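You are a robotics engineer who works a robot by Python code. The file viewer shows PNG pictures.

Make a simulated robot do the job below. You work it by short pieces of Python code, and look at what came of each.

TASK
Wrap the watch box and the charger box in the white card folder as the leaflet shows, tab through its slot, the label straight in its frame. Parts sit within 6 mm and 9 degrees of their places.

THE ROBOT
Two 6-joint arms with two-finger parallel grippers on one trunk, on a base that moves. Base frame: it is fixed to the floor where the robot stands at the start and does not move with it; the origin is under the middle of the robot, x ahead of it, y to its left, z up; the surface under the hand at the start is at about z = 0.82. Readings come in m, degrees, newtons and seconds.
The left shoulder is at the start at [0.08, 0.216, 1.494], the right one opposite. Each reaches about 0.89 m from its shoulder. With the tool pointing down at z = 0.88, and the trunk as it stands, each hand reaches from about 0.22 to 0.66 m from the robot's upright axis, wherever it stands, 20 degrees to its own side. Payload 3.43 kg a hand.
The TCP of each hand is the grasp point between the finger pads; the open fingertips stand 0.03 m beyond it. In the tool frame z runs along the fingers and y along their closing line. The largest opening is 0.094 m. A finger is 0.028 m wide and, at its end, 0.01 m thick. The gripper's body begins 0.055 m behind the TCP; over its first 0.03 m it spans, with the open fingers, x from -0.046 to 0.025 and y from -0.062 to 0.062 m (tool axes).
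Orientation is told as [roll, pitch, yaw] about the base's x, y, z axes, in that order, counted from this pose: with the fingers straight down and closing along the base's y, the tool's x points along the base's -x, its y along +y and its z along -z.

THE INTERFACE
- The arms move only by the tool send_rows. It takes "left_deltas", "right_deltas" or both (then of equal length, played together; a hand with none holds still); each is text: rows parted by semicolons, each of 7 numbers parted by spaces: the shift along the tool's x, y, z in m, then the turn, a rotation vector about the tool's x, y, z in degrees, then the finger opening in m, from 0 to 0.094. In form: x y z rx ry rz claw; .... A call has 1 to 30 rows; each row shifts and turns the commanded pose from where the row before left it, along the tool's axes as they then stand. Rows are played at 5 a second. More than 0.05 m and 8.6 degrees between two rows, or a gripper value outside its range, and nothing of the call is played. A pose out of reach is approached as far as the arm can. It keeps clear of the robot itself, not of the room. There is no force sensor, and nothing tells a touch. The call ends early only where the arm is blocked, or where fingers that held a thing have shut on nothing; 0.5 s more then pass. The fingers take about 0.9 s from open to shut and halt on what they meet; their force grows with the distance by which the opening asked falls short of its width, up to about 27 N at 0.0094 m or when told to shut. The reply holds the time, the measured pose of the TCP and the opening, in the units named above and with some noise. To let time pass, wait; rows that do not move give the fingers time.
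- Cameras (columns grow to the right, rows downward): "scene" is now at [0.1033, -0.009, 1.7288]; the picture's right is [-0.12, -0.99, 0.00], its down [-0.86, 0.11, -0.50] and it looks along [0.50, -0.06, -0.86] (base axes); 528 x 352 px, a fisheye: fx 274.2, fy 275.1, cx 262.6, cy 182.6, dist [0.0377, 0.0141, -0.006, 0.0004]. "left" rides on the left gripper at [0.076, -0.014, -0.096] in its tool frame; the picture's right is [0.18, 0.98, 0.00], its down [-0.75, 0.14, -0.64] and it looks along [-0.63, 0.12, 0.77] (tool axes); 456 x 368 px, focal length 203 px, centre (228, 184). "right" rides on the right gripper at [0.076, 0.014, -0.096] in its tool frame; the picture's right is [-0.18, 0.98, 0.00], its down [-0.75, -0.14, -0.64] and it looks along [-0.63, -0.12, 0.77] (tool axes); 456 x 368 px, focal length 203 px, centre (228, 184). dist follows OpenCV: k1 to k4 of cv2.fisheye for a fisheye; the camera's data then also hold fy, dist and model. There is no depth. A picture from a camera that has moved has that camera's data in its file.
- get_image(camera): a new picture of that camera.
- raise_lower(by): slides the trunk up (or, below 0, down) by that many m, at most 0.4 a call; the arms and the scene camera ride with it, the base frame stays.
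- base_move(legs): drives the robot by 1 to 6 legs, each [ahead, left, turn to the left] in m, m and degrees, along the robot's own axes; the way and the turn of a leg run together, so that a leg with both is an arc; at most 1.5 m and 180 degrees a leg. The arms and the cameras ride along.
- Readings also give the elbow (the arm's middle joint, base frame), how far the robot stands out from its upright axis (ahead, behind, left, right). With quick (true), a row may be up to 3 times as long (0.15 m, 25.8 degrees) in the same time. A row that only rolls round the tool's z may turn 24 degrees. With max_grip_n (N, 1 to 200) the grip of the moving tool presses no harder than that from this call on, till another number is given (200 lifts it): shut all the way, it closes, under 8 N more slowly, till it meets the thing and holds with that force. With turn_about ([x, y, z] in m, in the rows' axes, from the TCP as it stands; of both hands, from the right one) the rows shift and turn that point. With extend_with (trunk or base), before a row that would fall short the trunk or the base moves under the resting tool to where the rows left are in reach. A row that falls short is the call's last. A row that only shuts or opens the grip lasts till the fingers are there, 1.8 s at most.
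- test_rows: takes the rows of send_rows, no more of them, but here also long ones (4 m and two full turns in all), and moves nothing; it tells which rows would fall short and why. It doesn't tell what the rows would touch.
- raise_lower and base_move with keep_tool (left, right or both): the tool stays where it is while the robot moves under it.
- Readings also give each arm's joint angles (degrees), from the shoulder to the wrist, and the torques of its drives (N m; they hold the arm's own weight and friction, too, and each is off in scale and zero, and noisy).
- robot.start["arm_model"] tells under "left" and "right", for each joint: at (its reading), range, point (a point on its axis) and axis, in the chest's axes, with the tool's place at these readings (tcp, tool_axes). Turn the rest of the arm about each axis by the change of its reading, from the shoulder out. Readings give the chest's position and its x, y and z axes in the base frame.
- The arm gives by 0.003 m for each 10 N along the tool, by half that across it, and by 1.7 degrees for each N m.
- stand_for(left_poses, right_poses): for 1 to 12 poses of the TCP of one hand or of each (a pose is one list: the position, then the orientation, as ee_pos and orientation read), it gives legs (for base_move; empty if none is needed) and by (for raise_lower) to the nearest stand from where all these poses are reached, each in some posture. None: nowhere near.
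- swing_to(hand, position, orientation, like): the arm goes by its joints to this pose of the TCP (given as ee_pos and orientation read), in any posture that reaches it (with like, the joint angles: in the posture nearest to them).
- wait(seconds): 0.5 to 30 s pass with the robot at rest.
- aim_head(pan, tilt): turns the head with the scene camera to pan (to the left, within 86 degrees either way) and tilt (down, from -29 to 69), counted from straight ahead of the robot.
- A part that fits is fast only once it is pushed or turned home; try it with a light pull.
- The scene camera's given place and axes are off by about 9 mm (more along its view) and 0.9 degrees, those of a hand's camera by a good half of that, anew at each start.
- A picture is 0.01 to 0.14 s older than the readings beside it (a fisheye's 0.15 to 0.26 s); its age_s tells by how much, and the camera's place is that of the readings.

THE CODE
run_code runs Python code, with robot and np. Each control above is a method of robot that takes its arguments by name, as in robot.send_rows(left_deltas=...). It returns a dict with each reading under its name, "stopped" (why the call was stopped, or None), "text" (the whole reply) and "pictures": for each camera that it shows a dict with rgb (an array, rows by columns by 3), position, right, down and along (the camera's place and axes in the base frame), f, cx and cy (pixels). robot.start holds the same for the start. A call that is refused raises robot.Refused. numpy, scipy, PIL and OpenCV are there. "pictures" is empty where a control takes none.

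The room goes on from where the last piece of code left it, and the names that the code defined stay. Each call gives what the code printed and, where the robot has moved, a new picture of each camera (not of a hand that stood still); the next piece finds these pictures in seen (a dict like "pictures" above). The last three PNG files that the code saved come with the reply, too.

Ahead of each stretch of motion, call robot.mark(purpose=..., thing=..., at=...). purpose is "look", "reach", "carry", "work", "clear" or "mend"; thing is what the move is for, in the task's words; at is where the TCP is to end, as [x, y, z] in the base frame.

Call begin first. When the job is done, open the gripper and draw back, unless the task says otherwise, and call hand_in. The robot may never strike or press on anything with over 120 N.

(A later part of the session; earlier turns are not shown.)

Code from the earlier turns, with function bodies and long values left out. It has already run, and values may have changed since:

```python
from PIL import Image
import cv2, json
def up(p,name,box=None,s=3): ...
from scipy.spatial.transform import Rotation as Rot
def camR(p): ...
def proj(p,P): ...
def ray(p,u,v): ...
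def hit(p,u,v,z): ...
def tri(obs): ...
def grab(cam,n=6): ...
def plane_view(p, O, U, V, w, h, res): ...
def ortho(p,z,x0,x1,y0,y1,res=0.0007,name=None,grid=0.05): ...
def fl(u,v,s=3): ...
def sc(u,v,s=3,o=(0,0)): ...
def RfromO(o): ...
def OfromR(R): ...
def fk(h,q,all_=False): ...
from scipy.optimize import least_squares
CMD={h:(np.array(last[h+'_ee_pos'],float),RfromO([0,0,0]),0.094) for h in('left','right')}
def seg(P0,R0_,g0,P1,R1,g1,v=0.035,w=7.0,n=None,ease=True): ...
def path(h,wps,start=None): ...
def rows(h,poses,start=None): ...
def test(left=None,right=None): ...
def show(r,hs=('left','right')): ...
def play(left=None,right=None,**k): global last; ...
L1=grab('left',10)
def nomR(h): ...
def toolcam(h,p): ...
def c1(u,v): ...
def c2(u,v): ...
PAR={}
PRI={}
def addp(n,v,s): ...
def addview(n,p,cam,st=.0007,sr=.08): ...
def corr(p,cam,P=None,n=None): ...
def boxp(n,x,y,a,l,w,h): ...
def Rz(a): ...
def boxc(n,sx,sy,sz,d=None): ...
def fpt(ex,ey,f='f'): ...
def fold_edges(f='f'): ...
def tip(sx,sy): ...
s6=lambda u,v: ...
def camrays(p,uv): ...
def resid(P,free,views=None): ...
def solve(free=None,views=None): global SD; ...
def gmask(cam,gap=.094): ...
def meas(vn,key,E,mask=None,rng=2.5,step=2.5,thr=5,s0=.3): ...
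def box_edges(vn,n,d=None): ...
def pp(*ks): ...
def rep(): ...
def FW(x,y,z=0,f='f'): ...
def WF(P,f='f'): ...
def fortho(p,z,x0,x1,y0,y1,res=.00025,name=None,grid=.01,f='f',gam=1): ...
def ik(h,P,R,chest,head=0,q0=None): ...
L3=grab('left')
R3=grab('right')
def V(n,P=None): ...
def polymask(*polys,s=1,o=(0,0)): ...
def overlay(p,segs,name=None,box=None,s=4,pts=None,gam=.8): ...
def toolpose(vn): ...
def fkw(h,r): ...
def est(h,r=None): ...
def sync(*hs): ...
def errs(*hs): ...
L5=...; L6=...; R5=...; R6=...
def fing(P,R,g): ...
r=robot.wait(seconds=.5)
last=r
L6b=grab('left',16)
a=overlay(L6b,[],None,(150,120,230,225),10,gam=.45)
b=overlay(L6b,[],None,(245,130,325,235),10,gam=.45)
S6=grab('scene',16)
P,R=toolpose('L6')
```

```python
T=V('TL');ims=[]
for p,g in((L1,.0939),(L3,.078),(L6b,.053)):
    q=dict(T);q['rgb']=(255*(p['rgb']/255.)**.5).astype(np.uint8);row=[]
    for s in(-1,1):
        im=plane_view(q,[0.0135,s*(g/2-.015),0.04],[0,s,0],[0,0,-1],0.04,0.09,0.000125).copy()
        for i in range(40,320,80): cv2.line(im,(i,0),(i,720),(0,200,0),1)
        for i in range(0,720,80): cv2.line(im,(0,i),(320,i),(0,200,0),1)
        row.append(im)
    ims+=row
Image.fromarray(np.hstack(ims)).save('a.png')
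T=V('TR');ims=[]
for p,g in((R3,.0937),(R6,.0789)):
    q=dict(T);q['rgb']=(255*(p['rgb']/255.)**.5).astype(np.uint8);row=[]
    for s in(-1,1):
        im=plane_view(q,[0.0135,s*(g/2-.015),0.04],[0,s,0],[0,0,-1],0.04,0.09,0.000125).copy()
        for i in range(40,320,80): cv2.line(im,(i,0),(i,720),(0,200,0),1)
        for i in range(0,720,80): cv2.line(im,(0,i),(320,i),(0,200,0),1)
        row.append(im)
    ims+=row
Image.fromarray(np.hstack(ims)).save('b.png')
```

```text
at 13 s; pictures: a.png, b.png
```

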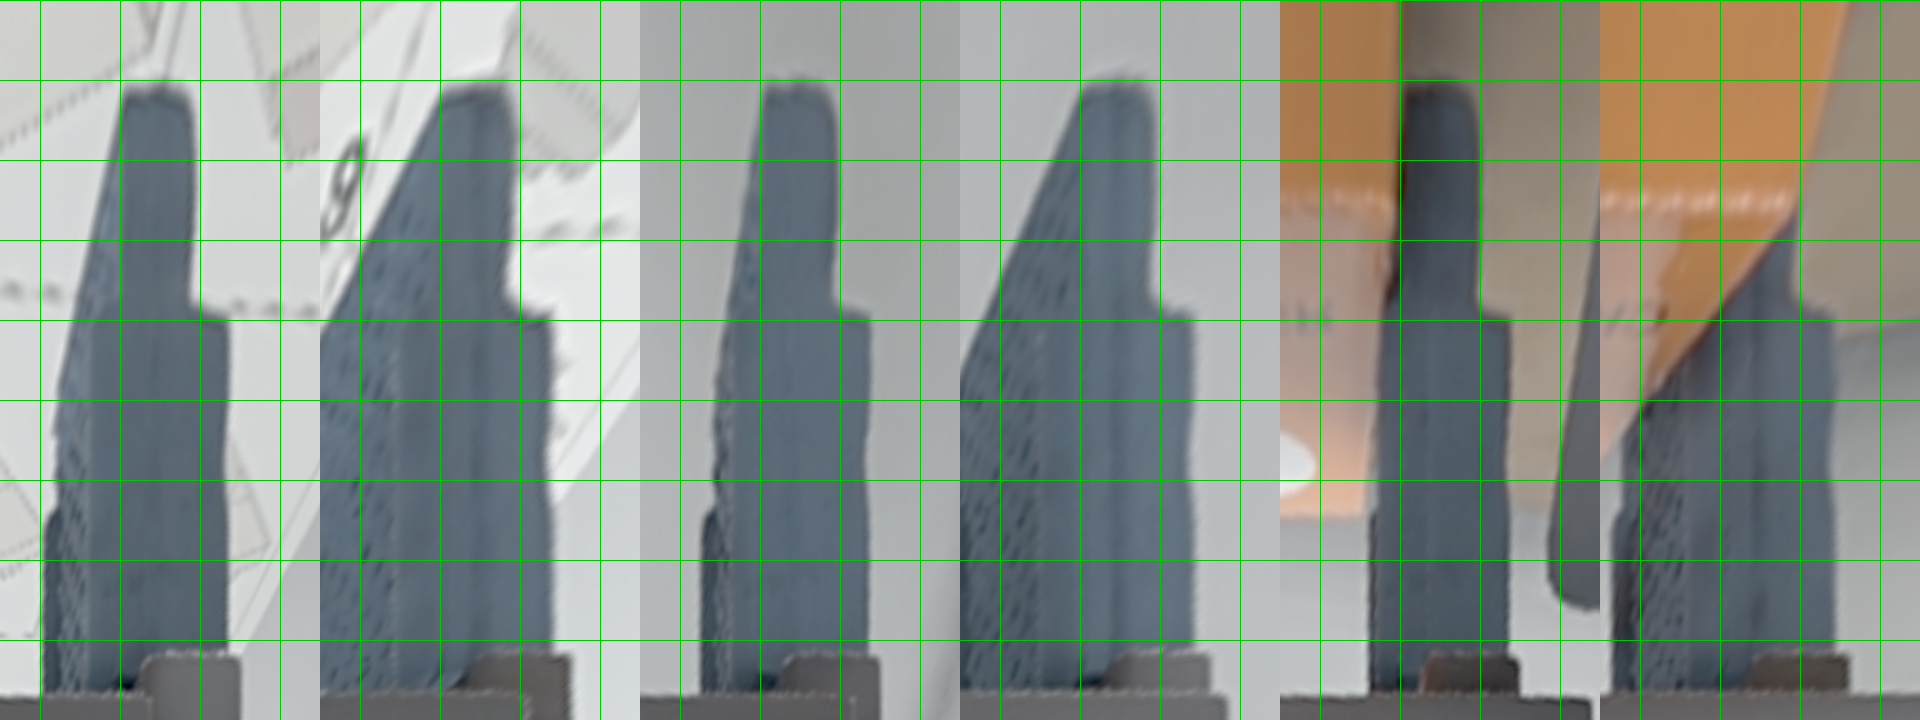

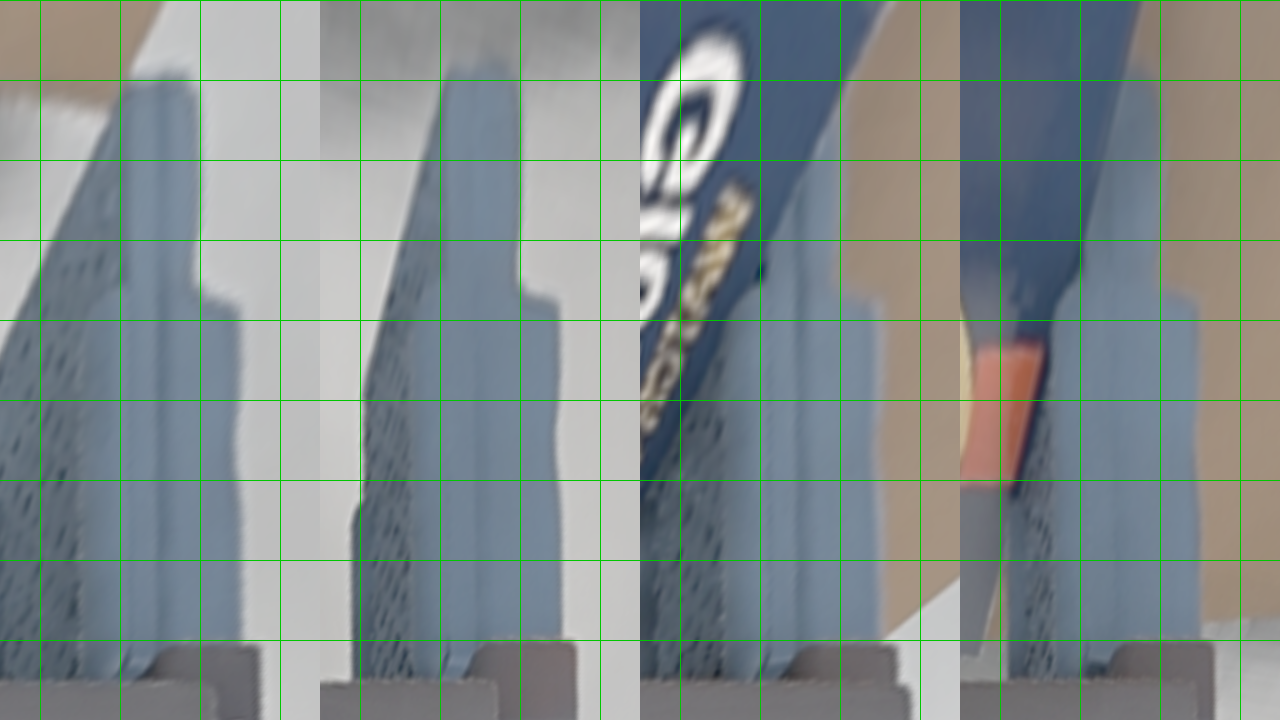

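```python
meas('L5','C',box_edges('L5','C'),gmask('left',.0716)*0+1,2);meas('R5','W',box_edges('R5','W'),(np.arange(368)[:,None]<205)*np.ones((368,456)),2.5)
solve();rep()
robot.mark(purpose='carry',thing='charger box and watch box',at=[.878,.019,1.017])
r=robot.raise_lower(by=.15);last=r;sync('left','right');show(r)
L7=grab('left');R7=grab('right');S7=grab('scene')
a=overlay(L6b,[],None,(140,60,340,230),4,gam=.5);b=overlay(L7,[],None,(140,60,340,230),4,gam=.5)
Image.fromarray(np.hstack([a,b])).save('a.png')
```

```text
cost 255.2 n 2047
scene_t0=3.0(3.6)  scene_r0=0.97deg  scene_t1=0.5(3.6)  scene_r1=-0.06deg  scene_t2=12.1(2.1)  scene_r2=-0.23deg
left_t0=-3.4(0.5)  left_r0=0.43deg  left_t1=1.0(0.5)  left_r1=0.19deg  left_t2=-9.1(1.0)  left_r2=-0.01deg
right_t0=-1.7(0.5)  right_r0=-0.57deg  right_t1=0.8(0.5)  right_r1=-0.19deg  right_t2=-2.9(1.0)  right_r2=-0.26deg
tw=13.2(0.2)  tz=29.9(0.5)  tg=47.6(0.3)  zt=820.3(1.0)  fx=496.1(1.0)  fy=94.2(0.8)  fa=5.20deg  a=52.3(3.2)  b=77.6(3.7)  sw=44.6(3.7)  sf=50.8(1.9)  swh=50.2(0.2)  sfh=42.2(0.3)  bw=46.9(3.9)  lid=103.9(3.9)  ff=28.7(0.7)  ffh=56.5(0.7)  lh=78.7(0.2)  tab=10.0(5.0)  tbh=20.0(5.0)  tbh2=17.0(5.0)  fw=44.5(3.2)  sl0=15.0(5.0)  sl1=22.0(5.0)  slh=23.0(5.0)  ct=1.5(0.3)  Wx=668.6(0.6)  Wy=-327.1(0.7)  Wa=13.41deg  Wl=78.5(0.3)  Ww=81.1(0.3)  Wh=39.7(0.5)  Cx=888.7(1.3)  Cy=17.0(0.6)  Ca=-10.22deg  Cl=79.6(0.5)  Cw=49.6(0.2)  Ch=38.6(0.2)
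left [0.8783 0.0182 1.0158] [ -0.2 -34.9  -9.7] gap 0.053 | err mm [ 0.4  0.6 -0.1] deg [0.02 0.02 0.05]
   q [-20.9  47.8   0.   33.6  -8.5 -47.2  15.2] tq [ 0.79 22.52  0.22  7.83 -0.14  0.93 -0.07]
right [ 0.6679 -0.3272  1.0148] [ -0.2   0.1 -76.7] gap 0.0788 | err mm [-0.6 -0.5 -0.1] deg [ 0.1  -0.1  -0.02]
   q [  17.6   23.4    0.    82.7   -0.2 -106.4   58.8] tq [ 0.17 18.65 -0.9   7.68  0.06  0.03 -0.04]
t 15.8 stopped None chest [0.121 0.04  1.485]
at 16 s; pictures: scene, right, left, a.png
```

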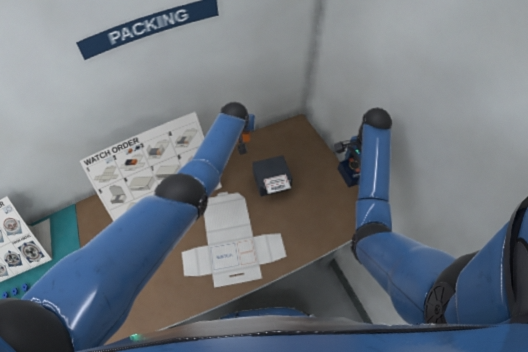

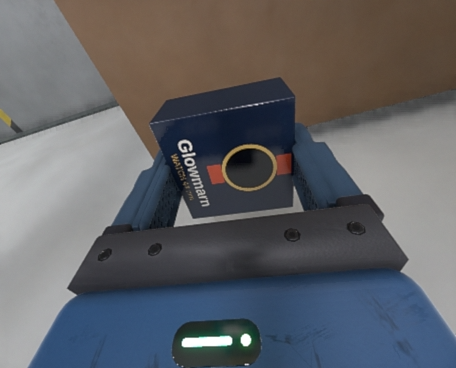

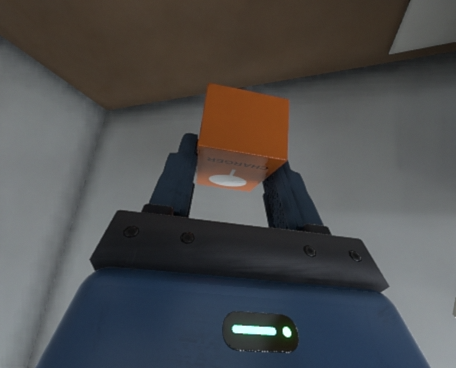

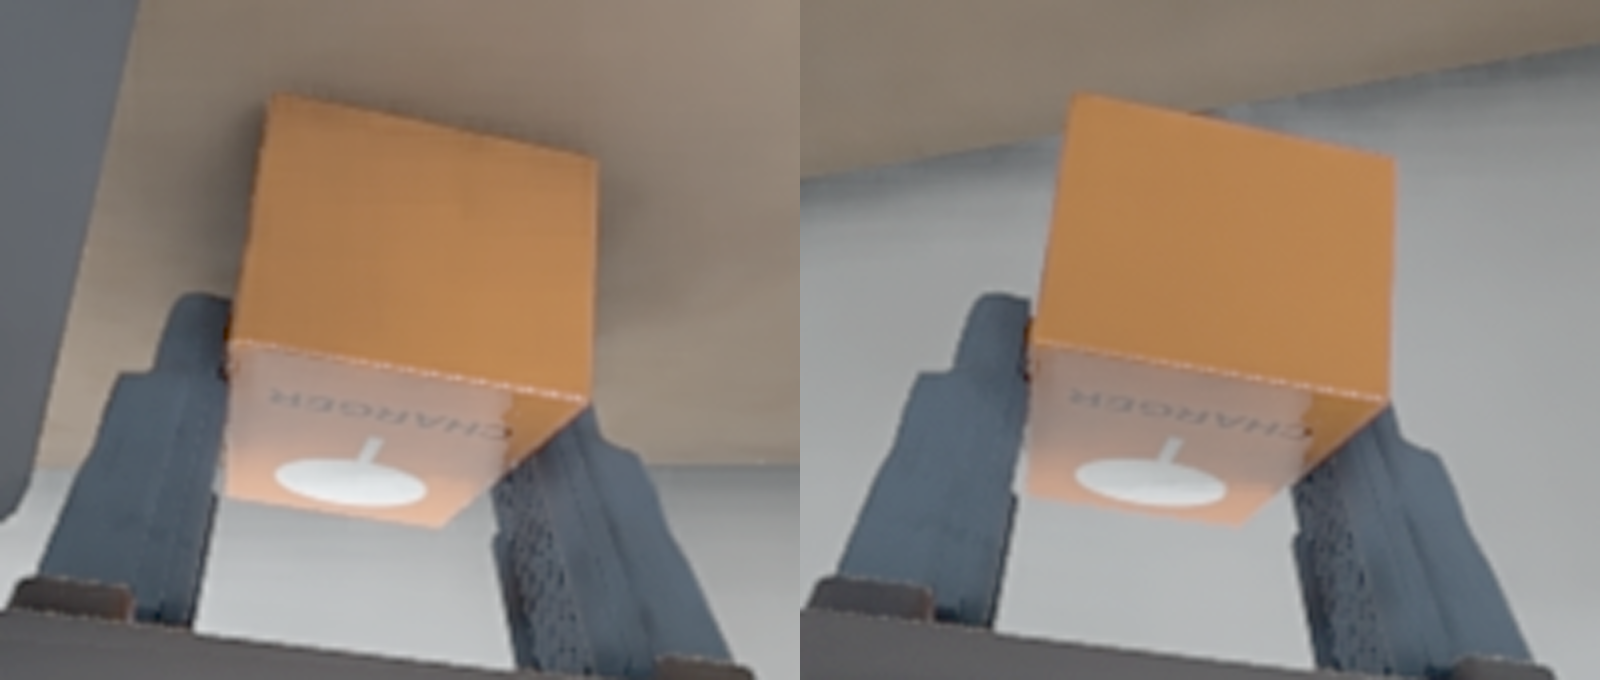

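```python
def inhand(vn,n):
    P,R=toolpose(vn);t=R.T@(boxc(n,0,0,0)(PAR)-P);print(n,t);t[1]=0;return t
tC=inhand('L5','C');tW=inhand('R5','W')
fa=np.degrees(PAR['fa'])
RC=RfromO([0,-35,fa]);RW=RfromO([0,0,fa-90])
PC=FW(0,-.0457,.0015)-RC@tC;print(PC)
robot.mark(purpose='carry',thing='charger box',at=PC.tolist())
def spline(h,pts,R1=None,g1=None,n=12,start=None):
    from scipy.interpolate import make_interp_spline
    P0,R0_,g0=start or CMD[h];X=np.array([P0]+[np.array(p,float) for p in pts]);d=np.r_[0,np.cumsum(np.linalg.norm(np.diff(X,axis=0),axis=1))];sp=make_interp_spline(d/d[-1],X,k=min(2,len(X)-1))
    t=np.arange(1,n+1)/n;s=t-.5*np.sin(2*np.pi*t)/(2*np.pi);R1=R0_ if R1 is None else R1;g1=g0 if g1 is None else g1;rv=Rot.from_matrix(R0_.T@R1).as_rotvec();s2=t-.15*np.sin(2*np.pi*t)/(2*np.pi)
    return [(sp(a),R0_@Rot.from_rotvec(rv*b).as_matrix(),g1) for a,b in zip(s,s2)]
pl=spline('left',[[.66,.035,.985],PC+[0,0,.025]],RC,n=14);pr=spline('right',[[.54,-.19,.98]],RW,n=14)
test(pl,pr);r=play(pl,pr);errs('left','right')
L8=grab('left');R8=grab('right');S8=grab('scene');addview('L8',L8,'left',.0008,.1)
overlay(V('L8'),fold_edges(),'a.png',(0,0,456,230),4)
```

```text
C [0.0176 0.0009 0.0439]
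W [-0.0009 -0.0004  0.0449]
[0.4896 0.0477 0.8678]
every row is in reach
left [0.4886 0.0532 0.8947] [  0.2 -35.1   4.7] gap 0.053 | err mm [-1.   5.5  1.9] deg [ 0.17 -0.09 -0.39]
   q [-51.  -12.2   0.   97.9 -31.1 -67.6  63.3] tq [ 0.36  5.84  0.36  7.46 -0.63  0.5  -0.03]
right [ 0.5394 -0.1888  0.9782] [  0.4   0.  -84.4] gap 0.0788 | err mm [-0.6  1.2 -1.8] deg [ 0.04 -0.4   0.4 ]
   q [   2.    -1.7    0.   109.5   -0.1 -107.4   82.1] tq [ 0.52 10.15 -1.1   6.78  0.12  0.07 -0.11]
t 19.1 stopped None chest [0.1199 0.0403 1.4838]
left err fk/read/cam [[-0.3, 4.8, 0.7], [-1.0, 5.5, 1.9], [0.5, 4.4, 1.0]]
right err fk/read/cam [[-0.0, 0.8, -2.3], [-0.6, 1.2, -1.8], [0.4, 1.9, -1.1]]
at 19 s; pictures: scene, right, left, a.png
```

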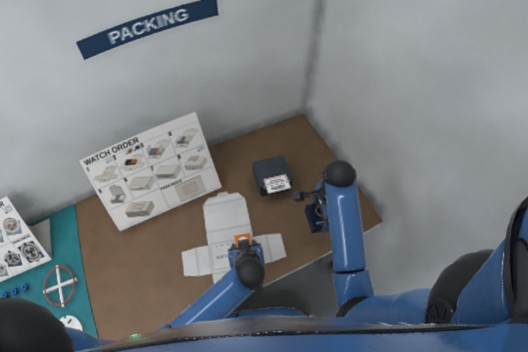

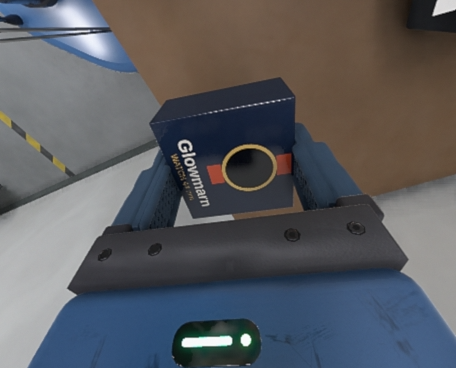

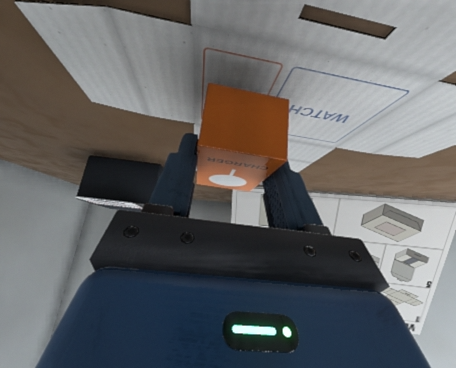

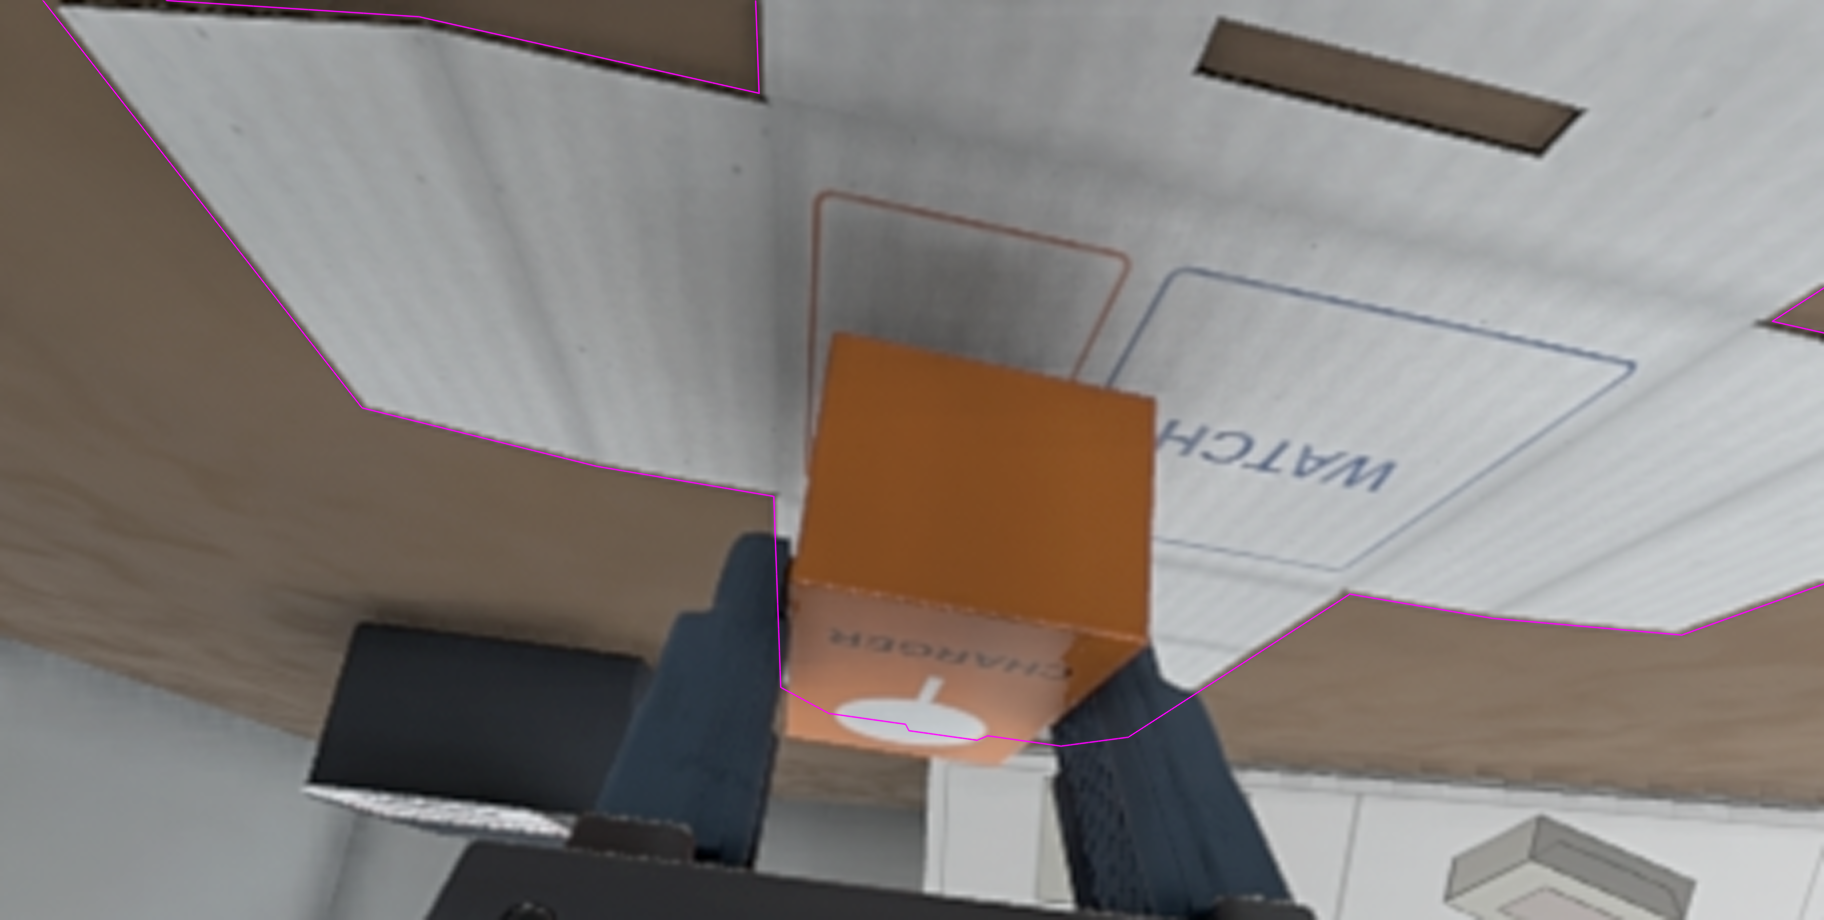

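```python
HIST={h:[] for h in CMD}
for h,p,ps in(('left',L7,pl),('right',R7,pr)):
    pass
HIST['left'].append([np.array([.8779,.0176,1.0159]),RfromO([-.22,-34.92,-9.73]),np.array([.8779,.0176,1.0159]),RfromO([-.22,-34.92,-9.73])])
HIST['right'].append([np.array([.6685,-.3267,1.0149]),RfromO([-.32,.03,-76.68]),np.array([.6685,-.3267,1.0149]),RfromO([-.32,.03,-76.68])])
def recal(*hs,add=True):
    for h in hs:
        if add:
            P,R,_=est(h);HIST[h].append([CMD[h][0],CMD[h][1],P,R])
        H=HIST[h];c=CMD[h][0]
        def F(x):
            D=Rot.from_rotvec(x[3:]).as_matrix()
            return np.concatenate([np.r_[(D@(a-c)+c+x[:3]-P)/.001,Rot.from_matrix(D@b@R.T).as_rotvec()/np.radians(.25)] for a,b,P,R in H])
        o=least_squares(F,np.zeros(6),x_scale=.001);x=o.x;D=Rot.from_rotvec(x[3:]).as_matrix()
        for e in H: e[0]=D@(e[0]-c)+c+x[:3];e[1]=D@e[1]
        CMD[h]=(c+x[:3],D@CMD[h][1],CMD[h][2]);print(h,'recal',np.round(x[:3]*1000,1),np.round(np.degrees(x[3:]),2),'act-cmd mm',np.round(-o.fun.reshape(-1,6)[-3:,:3],1).tolist())
recal('left','right')
M=gmask('left',.053);cv2.fillPoly(M,[np.array([(204,78),(293,95),(293,165),(250,200),(190,190)],np.int32)],0)
slot=[fpt('-a-sl0','slh'),fpt('-a-sl1','slh'),fpt('-a-sl1','-slh'),fpt('-a-sl0','-slh')];slotE=list(zip(slot,slot[1:]+slot[:1]))
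PAR['sl0']=.0125;PAR['sl1']=.0205
addview('S7',S7,'scene',.001,.1)
for rg in(4,2):
    d=meas('L8','f',fold_edges()+slotE,M,rg);meas('S7','f',fold_edges()[:7]+fold_edges()[12:]);solve()
rep();print('slot',PAR['a']+PAR['sl0'],PAR['a']+PAR['sl1'],'front',PAR['a']+PAR['fw'],'side',PAR['b']+PAR['sw']+PAR['sf'])
fortho(V('L8'),PAR['ct'],-.09,.06,-.18,.1,.00016,'a.png')
P,R=toolpose('L8');print(WF(P+R@tC),OfromR(R),P-CMD['left'][0])
```

```text
left recal [-0.1  4.   0.8] [ 0.16  0.04 -0.42] act-cmd mm [[0.2, -0.9, -0.4], [-0.2, 0.9, 0.4]]
right recal [-0.2  0.4 -1.2] [-0.07 -0.24  0.15] act-cmd mm [[-0.1, -0.8, 0.5], [0.1, 0.8, -0.5]]
cost 273.3 n 2412
cost 275.2 n 2437
scene_t0=2.6(3.3)  scene_r0=0.91deg  scene_t1=-1.1(3.1)  scene_r1=-0.07deg  scene_t2=13.6(1.9)  scene_r2=-0.17deg
left_t0=-3.6(0.4)  left_r0=0.27deg  left_t1=0.7(0.5)  left_r1=0.23deg  left_t2=-9.7(0.9)  left_r2=0.04deg
right_t0=-1.6(0.5)  right_r0=-0.57deg  right_t1=0.9(0.5)  right_r1=-0.21deg  right_t2=-3.2(0.9)  right_r2=-0.21deg
tw=13.2(0.2)  tz=29.8(0.5)  tg=47.7(0.3)  zt=820.4(0.8)  fx=497.0(0.9)  fy=94.6(0.6)  fa=5.15deg  a=51.8(2.7)  b=77.5(3.6)  sw=44.5(3.6)  sf=50.9(1.3)  swh=49.8(0.1)  sfh=41.9(0.3)  bw=47.0(3.8)  lid=104.0(3.8)  ff=28.7(0.7)  ffh=56.4(0.7)  lh=78.6(0.2)  tab=10.0(5.0)  tbh=20.0(5.0)  tbh2=17.0(5.0)  fw=44.7(2.7)  sl0=14.0(2.7)  sl1=22.0(5.0)  slh=24.5(0.1)  ct=1.4(0.3)  Wx=668.6(0.5)  Wy=-327.1(0.6)  Wa=13.35deg  Wl=78.5(0.3)  Ww=81.2(0.3)  Wh=39.7(0.4)  Cx=888.8(1.1)  Cy=17.1(0.6)  Ca=-10.20deg  Cl=79.9(0.5)  Cw=49.7(0.2)  Ch=38.6(0.2)
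slot 0.06586153084759563 0.07382278698434637 front 0.09655869554724861 side 0.172837693517194
[-0.0004 -0.0416  0.0284] [  0.2985 -35.2629   4.5203] [-0.      0.0003  0.0012]
at 19 s; pictures: a.png
```

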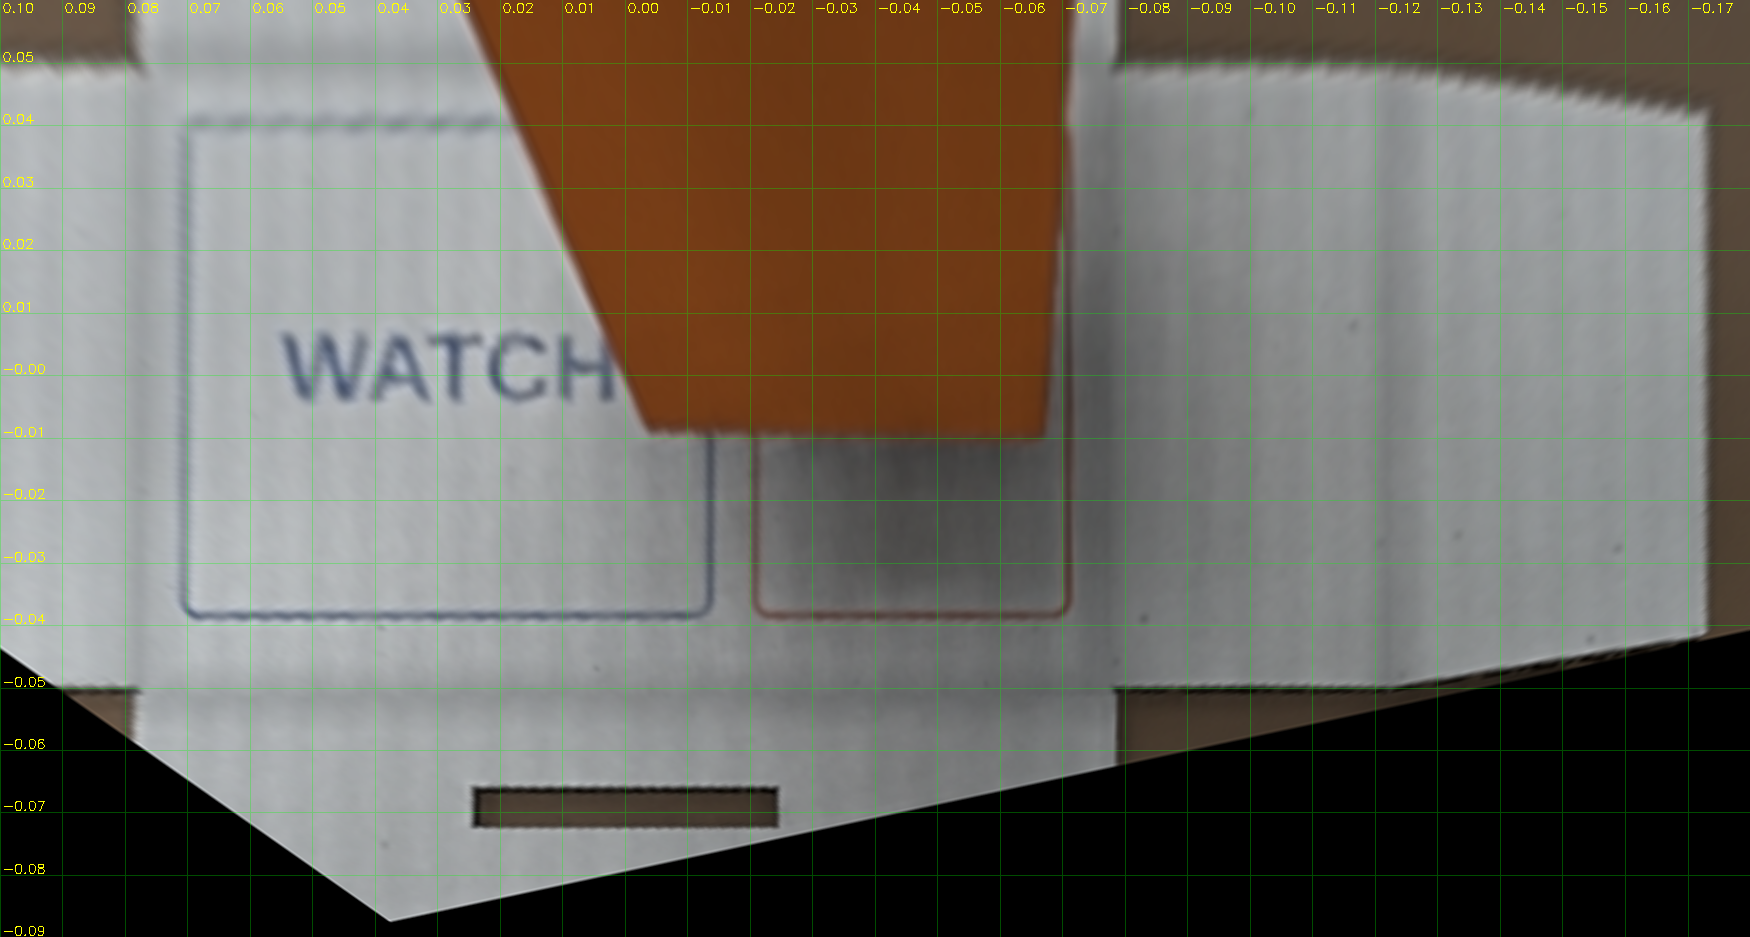

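```python
fa=np.degrees(PAR['fa']);RC=RfromO([0,-35,fa+.2])
PC=FW(.001,-.046,.0008)-RC@tC
robot.mark(purpose='carry',thing='charger box',at=PC.tolist())
r=play(path('left',[dict(p=PC+[0,0,.006],R=RC,n=2),dict(p=PC,n=2)]));errs('left')
L9=grab('left');addview('L9',L9,'left',.0008,.1)
robot.mark(purpose='clear',thing='charger box',at=PC.tolist())
r=play(path('left',[dict(g=.074,n=1)]));errs('left')
L10=grab('left');addview('L10',L10,'left',.0008,.1)
a=overlay(L9,[],None,(140,40,340,210),4,gam=.6);b=overlay(L10,[],None,(140,40,340,210),4,gam=.6)
Image.fromarray(np.hstack([a,b])).save('a.png')
```

```text
left [0.4924 0.0472 0.8679] [ -0.2 -35.1   5.7] gap 0.0531 | err mm [ 0.9 -0.7  0.6] deg [-0.15 -0.12  0.24]
   q [-51.3 -10.    0.   91.3 -32.4 -64.2  67.1] tq [-0.28  4.77  0.3   5.62 -0.08  0.41  0.02]
t 20.3 stopped None chest [0.1188 0.0403 1.4847]
left err fk/read/cam [[1.2, -2.1, 2.3], [0.9, -0.7, 0.6], [0.4, -1.5, 2.2]]
left [0.4923 0.0458 0.8657] [ -0.2 -35.1   5.7] gap 0.074 | err mm [ 0.8 -2.1 -1.6] deg [-0.15 -0.12  0.24]
   q [-51.3 -10.    0.   90.9 -32.5 -63.8  67.4] tq [ 0.14  5.45  0.13  7.74 -0.68  0.36  0.  ]
t 21.0 stopped None chest [0.1208 0.0406 1.4847]
left err fk/read/cam [[2.4, -1.2, -0.1], [0.8, -2.1, -1.6], [2.3, -2.5, -0.9]]
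at 21 s; pictures: scene, left, a.png
```

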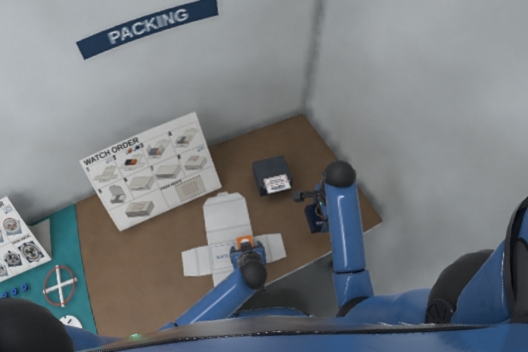

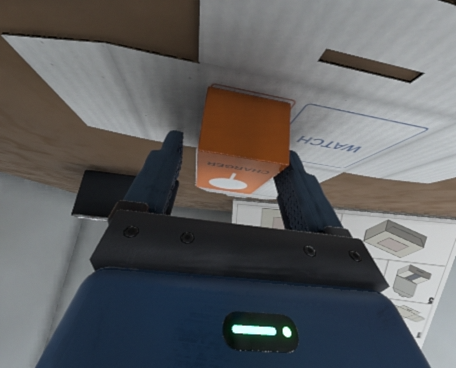

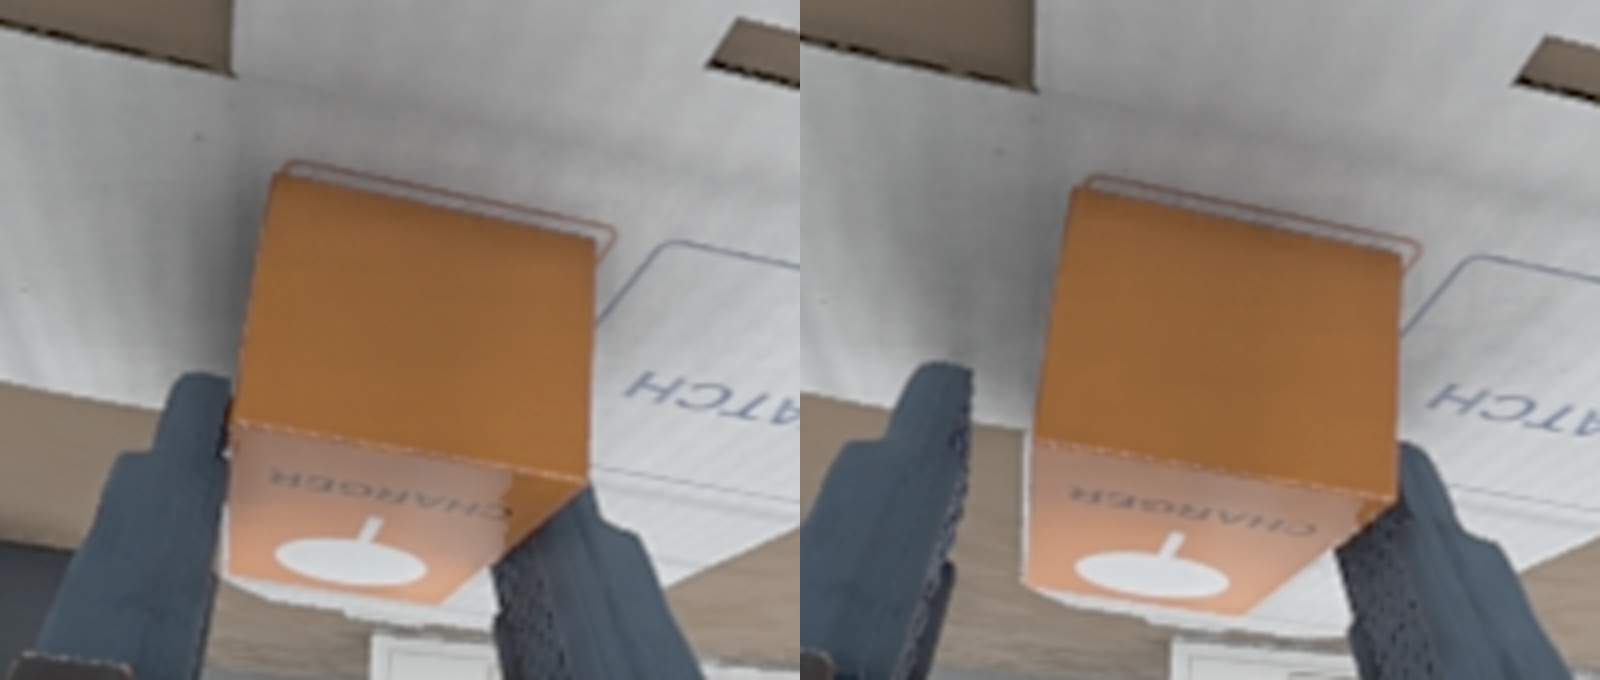

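```python
recal('left')
RL=RfromO([0,0,fa-90]);RW=RfromO([0,0,fa-90]);RR=RfromO([0,0,fa+90])
PW=FW(.001,.0285,.0015)-RW@tW
robot.mark(purpose='carry',thing='watch box',at=PW.tolist())
pl=path('left',[dict(p=CMD['left'][0]+[-.005,0,.04],n=2,ease=False)])
pl+=spline('left',[FW(-.01,.09,.125),FW(0,.225,.085)],RL,.044,n=14,start=pl[-1])
pr=[CMD['right']]*4+spline('right',[FW(0,-.09,.135),FW(0,.015,.108),PW+[0,0,.052]],RW,n=13)
test(pl,pr)
print([np.round(WF(p[0])*1000).tolist() for p in pr[4:]])
r=play(pl,pr);errs('left','right');recal('left','right')
L11=grab('left');R11=grab('right');S11=grab('scene');addview('L11',L11,'left',.0008,.1);addview('R11',R11,'right',.0008,.1)
overlay(V('L11'),fold_edges()+slotE,'a.png',(0,0,456,230),4);overlay(V('R11'),fold_edges()+slotE,'b.png',(0,0,456,230),4)
```

```text
left recal [ 0.7 -0.9 -0.5] [-0.06 -0.08  0.09] act-cmd mm [[-0.3, -0.7, -0.5], [-0.8, 1.7, 0.9], [1.2, -1.0, -0.4]]
every row is in reach
[[15.0, -274.0, 157.0], [13.0, -259.0, 156.0], [11.0, -239.0, 154.0], [8.0, -213.0, 151.0], [5.0, -181.0, 147.0], [3.0, -145.0, 143.0], [1.0, -108.0, 138.0], [-1.0, -72.0, 132.0], [-1.0, -40.0, 127.0], [-1.0, -14.0, 121.0], [-0.0, 5.0, 113.0], [0.0, 19.0, 106.0], [1.0, 29.0, 98.0]]
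left [0.4742 0.3191 0.9046] [  0.1   0.  -84.8] gap 0.0439 | err mm [-2.6  0.4 -0.8] deg [ 0.01 -0.1   0.05]
   q [ 13.3 -11.9   0.  106.5   0.  -94.5 -97.9] tq [ 0.17  4.59  0.39  7.43 -0.11  0.18  0.01]
right [0.4955 0.1213 0.9195] [ -0.1   0.3 -84.9] gap 0.0788 | err mm [ 0.1 -2.7  0.6] deg [ 0.29  0.13 -0.05]
   q [-45.2  10.2   0.   84.6   0.3 -94.7 129.9] tq [ 0.7  13.62 -1.08  7.58  0.2   0.04 -0.13]
t 25.0 stopped None chest [0.1199 0.0397 1.4851]
left err fk/read/cam [[-2.3, 0.1, 1.3], [-2.6, 0.4, -0.8], [-2.0, -0.8, -0.3]]
right err fk/read/cam [[0.2, -2.1, 1.1], [0.1, -2.7, 0.6], [1.9, -1.0, 1.8]]
left recal [-0.8 -0.2  0. ] [ 0.02 -0.01  0.07] act-cmd mm [[-0.3, 1.9, 0.9], [1.6, -0.9, -0.4], [-1.5, 0.1, 0.0]]
right recal [ 0.3 -0.5  0.9] [ 0.09  0.03 -0.02] act-cmd mm [[-0.3, -0.1, 0.5], [-0.2, 1.5, -0.8], [0.4, -1.4, 0.3]]
at 25 s; pictures: scene, right, left, a.png, b.png
```

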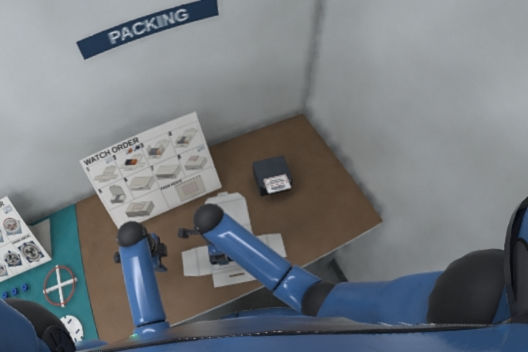

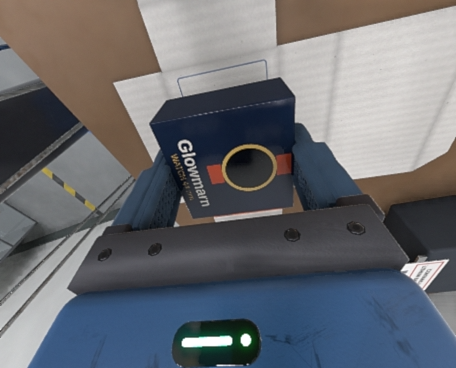

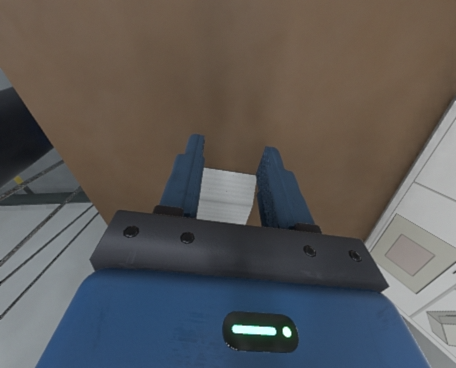

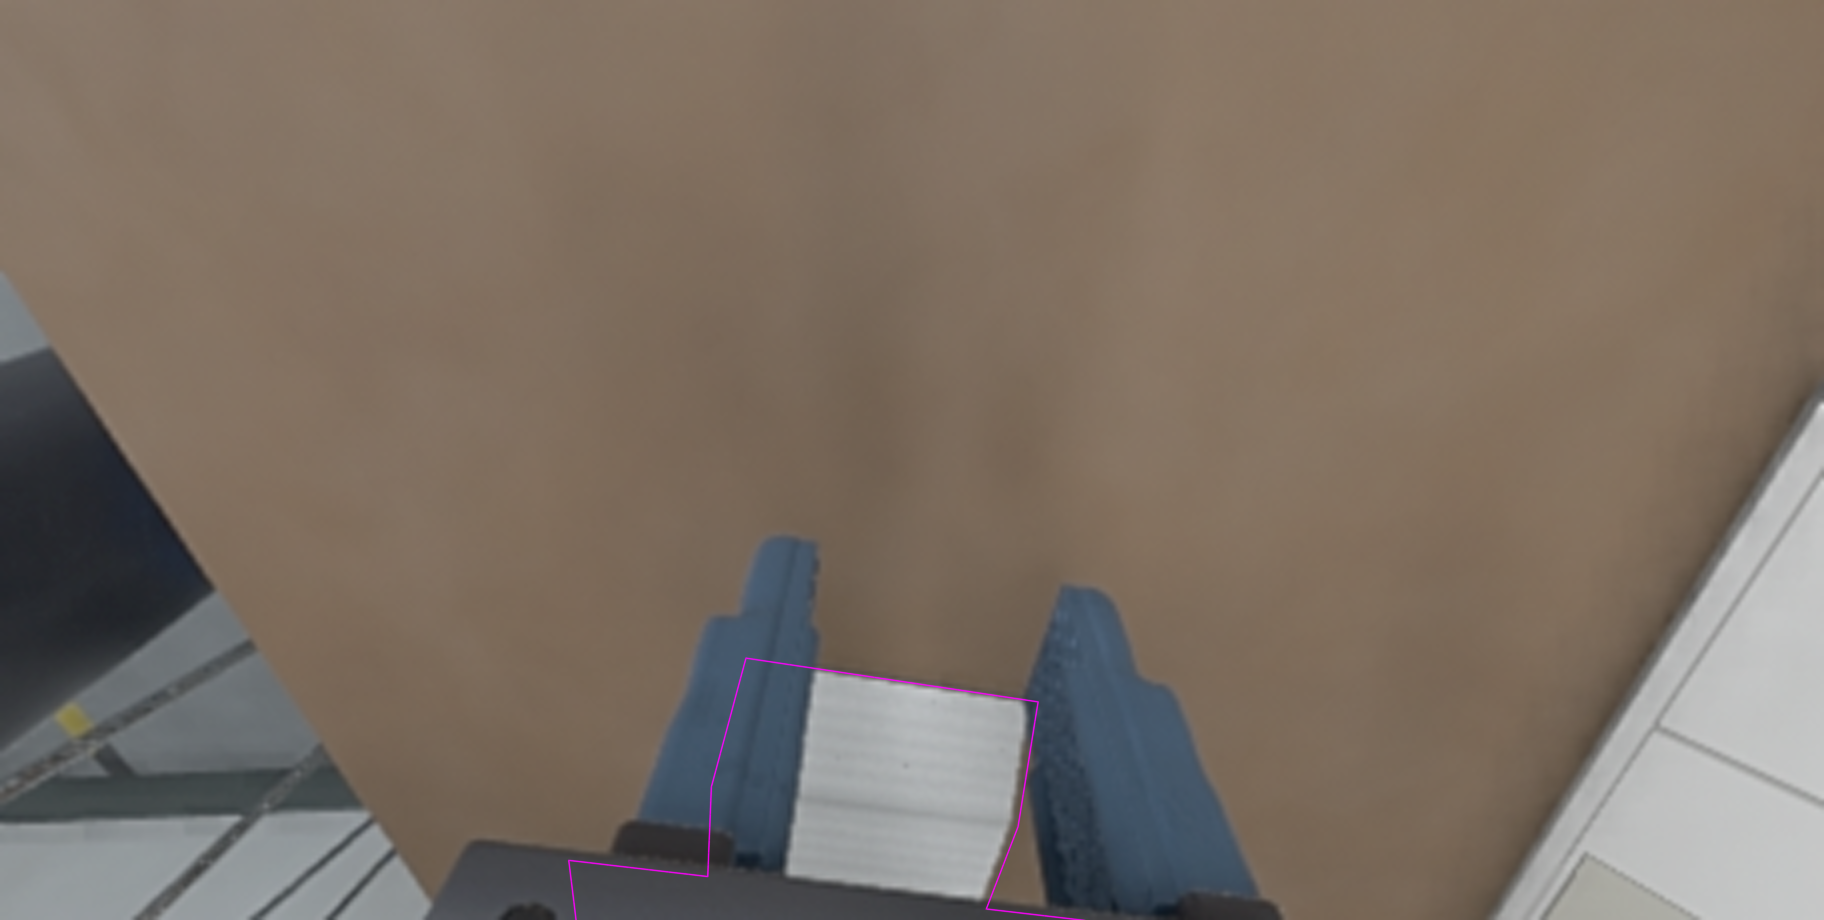

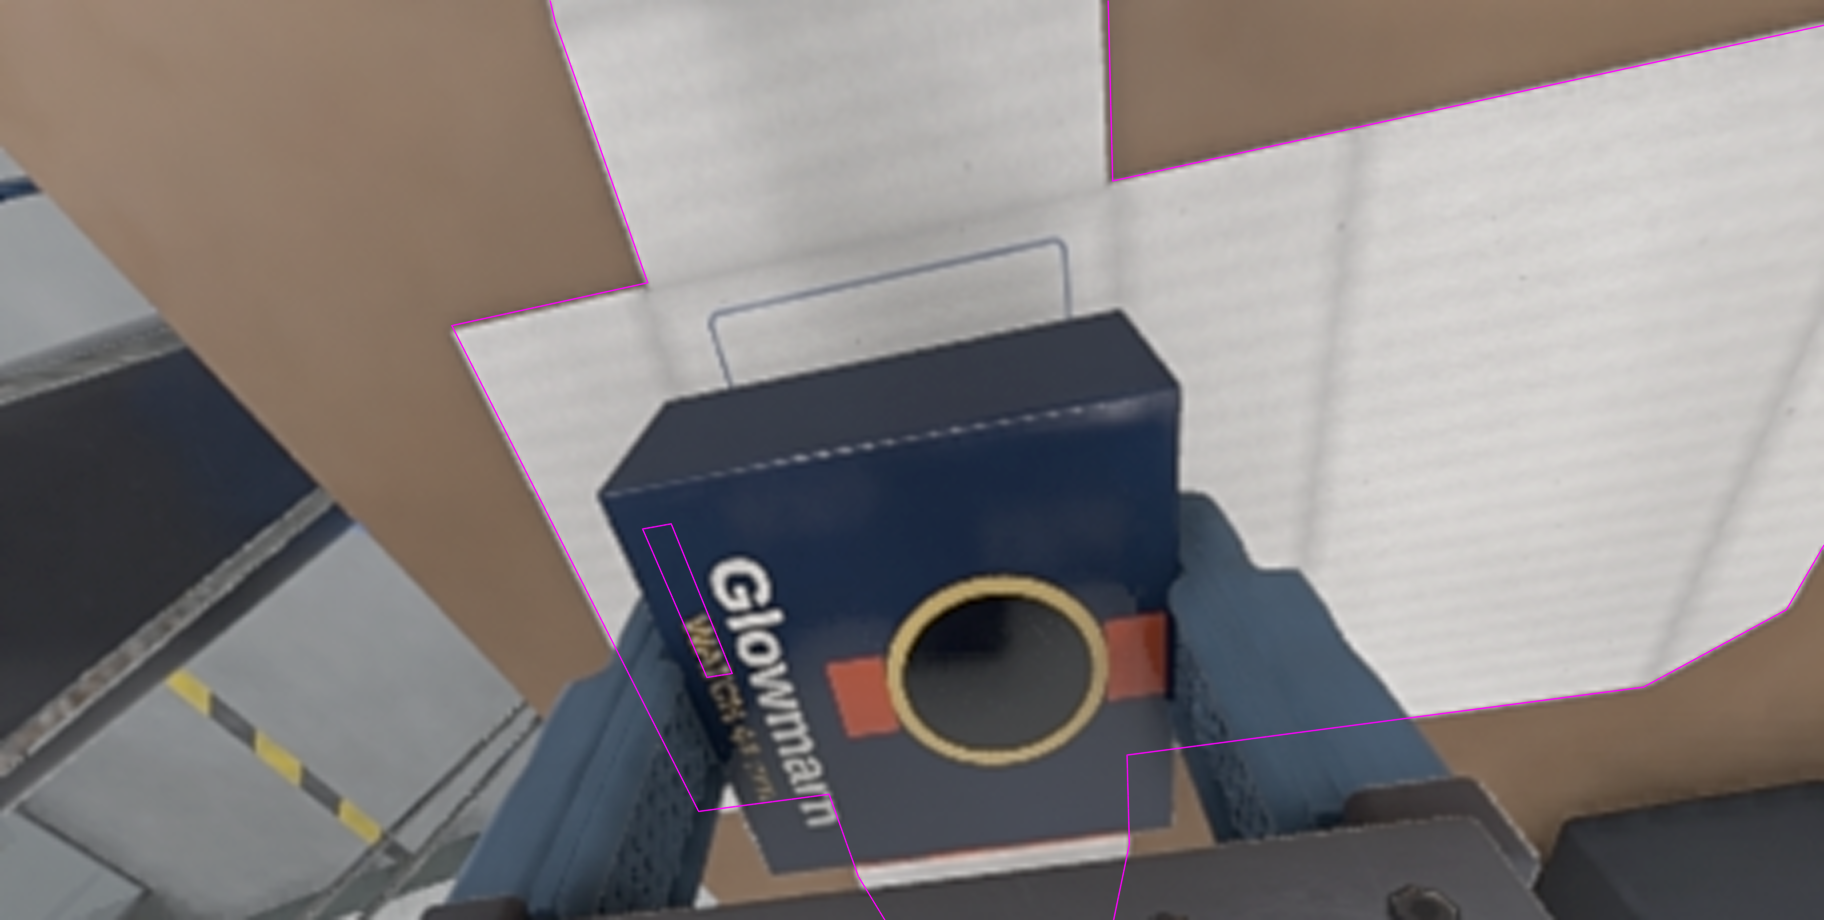

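```python
PAR['sl1']=PAR['sl0']+.0065;PRI['sl1']=(PAR['sl1'],.005)
MW=gmask('right',.079);cv2.fillPoly(MW,[np.array([(163,96),(283,73),(299,95),(299,215),(190,225),(145,123)],np.int32)],0)
M10=gmask('left',.074);cv2.fillPoly(M10,[np.array([(204,78),(297,95),(293,165),(280,200),(190,200)],np.int32)],0)
for rg in(3,2):
    meas('R11','f',fold_edges(),MW,rg);meas('L11','f',fold_edges(),gmask('left',.044),rg);meas('L10','f',fold_edges()+slotE,M10,rg);solve()
rep()
tW=inhand('R5','W');fa=np.degrees(PAR['fa']);RW=RfromO([0,0,fa-90])
P,R=toolpose('R11');print(WF(P+R@tW),OfromR(R),P-CMD['right'][0])
PW=FW(.001,.0285,.002)-RW@tW-.6*(P-CMD['right'][0])*[1,1,0]
r=play(right=path('right',[dict(p=PW+[0,0,.006],R=RW,n=3),dict(p=PW,n=2)]));errs('right')
R12=grab('right');addview('R12',R12,'right',.0008,.1);overlay(V('R12'),fold_edges(),'a.png',(0,0,456,230),4)
```

```text
cost 297.5 n 2980
cost 296.9 n 2980
scene_t0=2.8(3.3)  scene_r0=0.97deg  scene_t1=-0.1(2.9)  scene_r1=-0.09deg  scene_t2=14.1(1.6)  scene_r2=-0.22deg
left_t0=-3.8(0.4)  left_r0=0.20deg  left_t1=0.5(0.4)  left_r1=0.31deg  left_t2=-9.9(0.7)  left_r2=0.02deg
right_t0=-1.3(0.4)  right_r0=-0.50deg  right_t1=1.2(0.5)  right_r1=-0.32deg  right_t2=-3.3(0.7)  right_r2=-0.18deg
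tw=13.3(0.2)  tz=29.8(0.5)  tg=47.8(0.2)  zt=820.4(0.7)  fx=496.8(0.6)  fy=94.4(0.4)  fa=5.23deg  a=51.8(2.4)  b=77.5(3.6)  sw=44.5(3.6)  sf=50.8(1.0)  swh=49.7(0.1)  sfh=41.7(0.2)  bw=47.1(3.7)  lid=104.1(3.7)  ff=28.6(0.6)  ffh=56.4(0.6)  lh=78.5(0.2)  tab=10.0(5.0)  tbh=20.0(5.0)  tbh2=17.0(5.0)  fw=44.8(2.4)  sl0=14.0(2.4)  sl1=20.4(2.4)  slh=24.4(0.1)  ct=1.4(0.3)  Wx=668.5(0.5)  Wy=-327.2(0.5)  Wa=13.28deg  Wl=78.5(0.3)  Ww=81.2(0.3)  Wh=39.8(0.4)  Cx=888.8(0.9)  Cy=17.3(0.5)  Ca=-10.10deg  Cl=80.1(0.4)  Cw=49.7(0.2)  Ch=38.6(0.2)
W [-0.0008 -0.0003  0.0447]
[0.0033 0.0278 0.0554] [ -0.1031   0.3128 -84.9462] [ 0.0019 -0.0005  0.0008]
right [0.4953 0.1243 0.8673] [  0.2   0.1 -84.8] gap 0.0788 | err mm [1.3 0.4 0.2] deg [ 0.12 -0.19 -0.03]
   q [-45.6  11.3   0.   73.8  -0.1 -84.9 130.2] tq [ 0.71 14.16 -1.    7.7   0.15  0.17 -0.13]
t 26.3 stopped None chest [0.1201 0.0402 1.4851]
right err fk/read/cam [[1.2, -0.1, 1.1], [1.3, 0.4, 0.2], [3.6, 1.2, 1.0]]
at 26 s; pictures: scene, right, a.png
```

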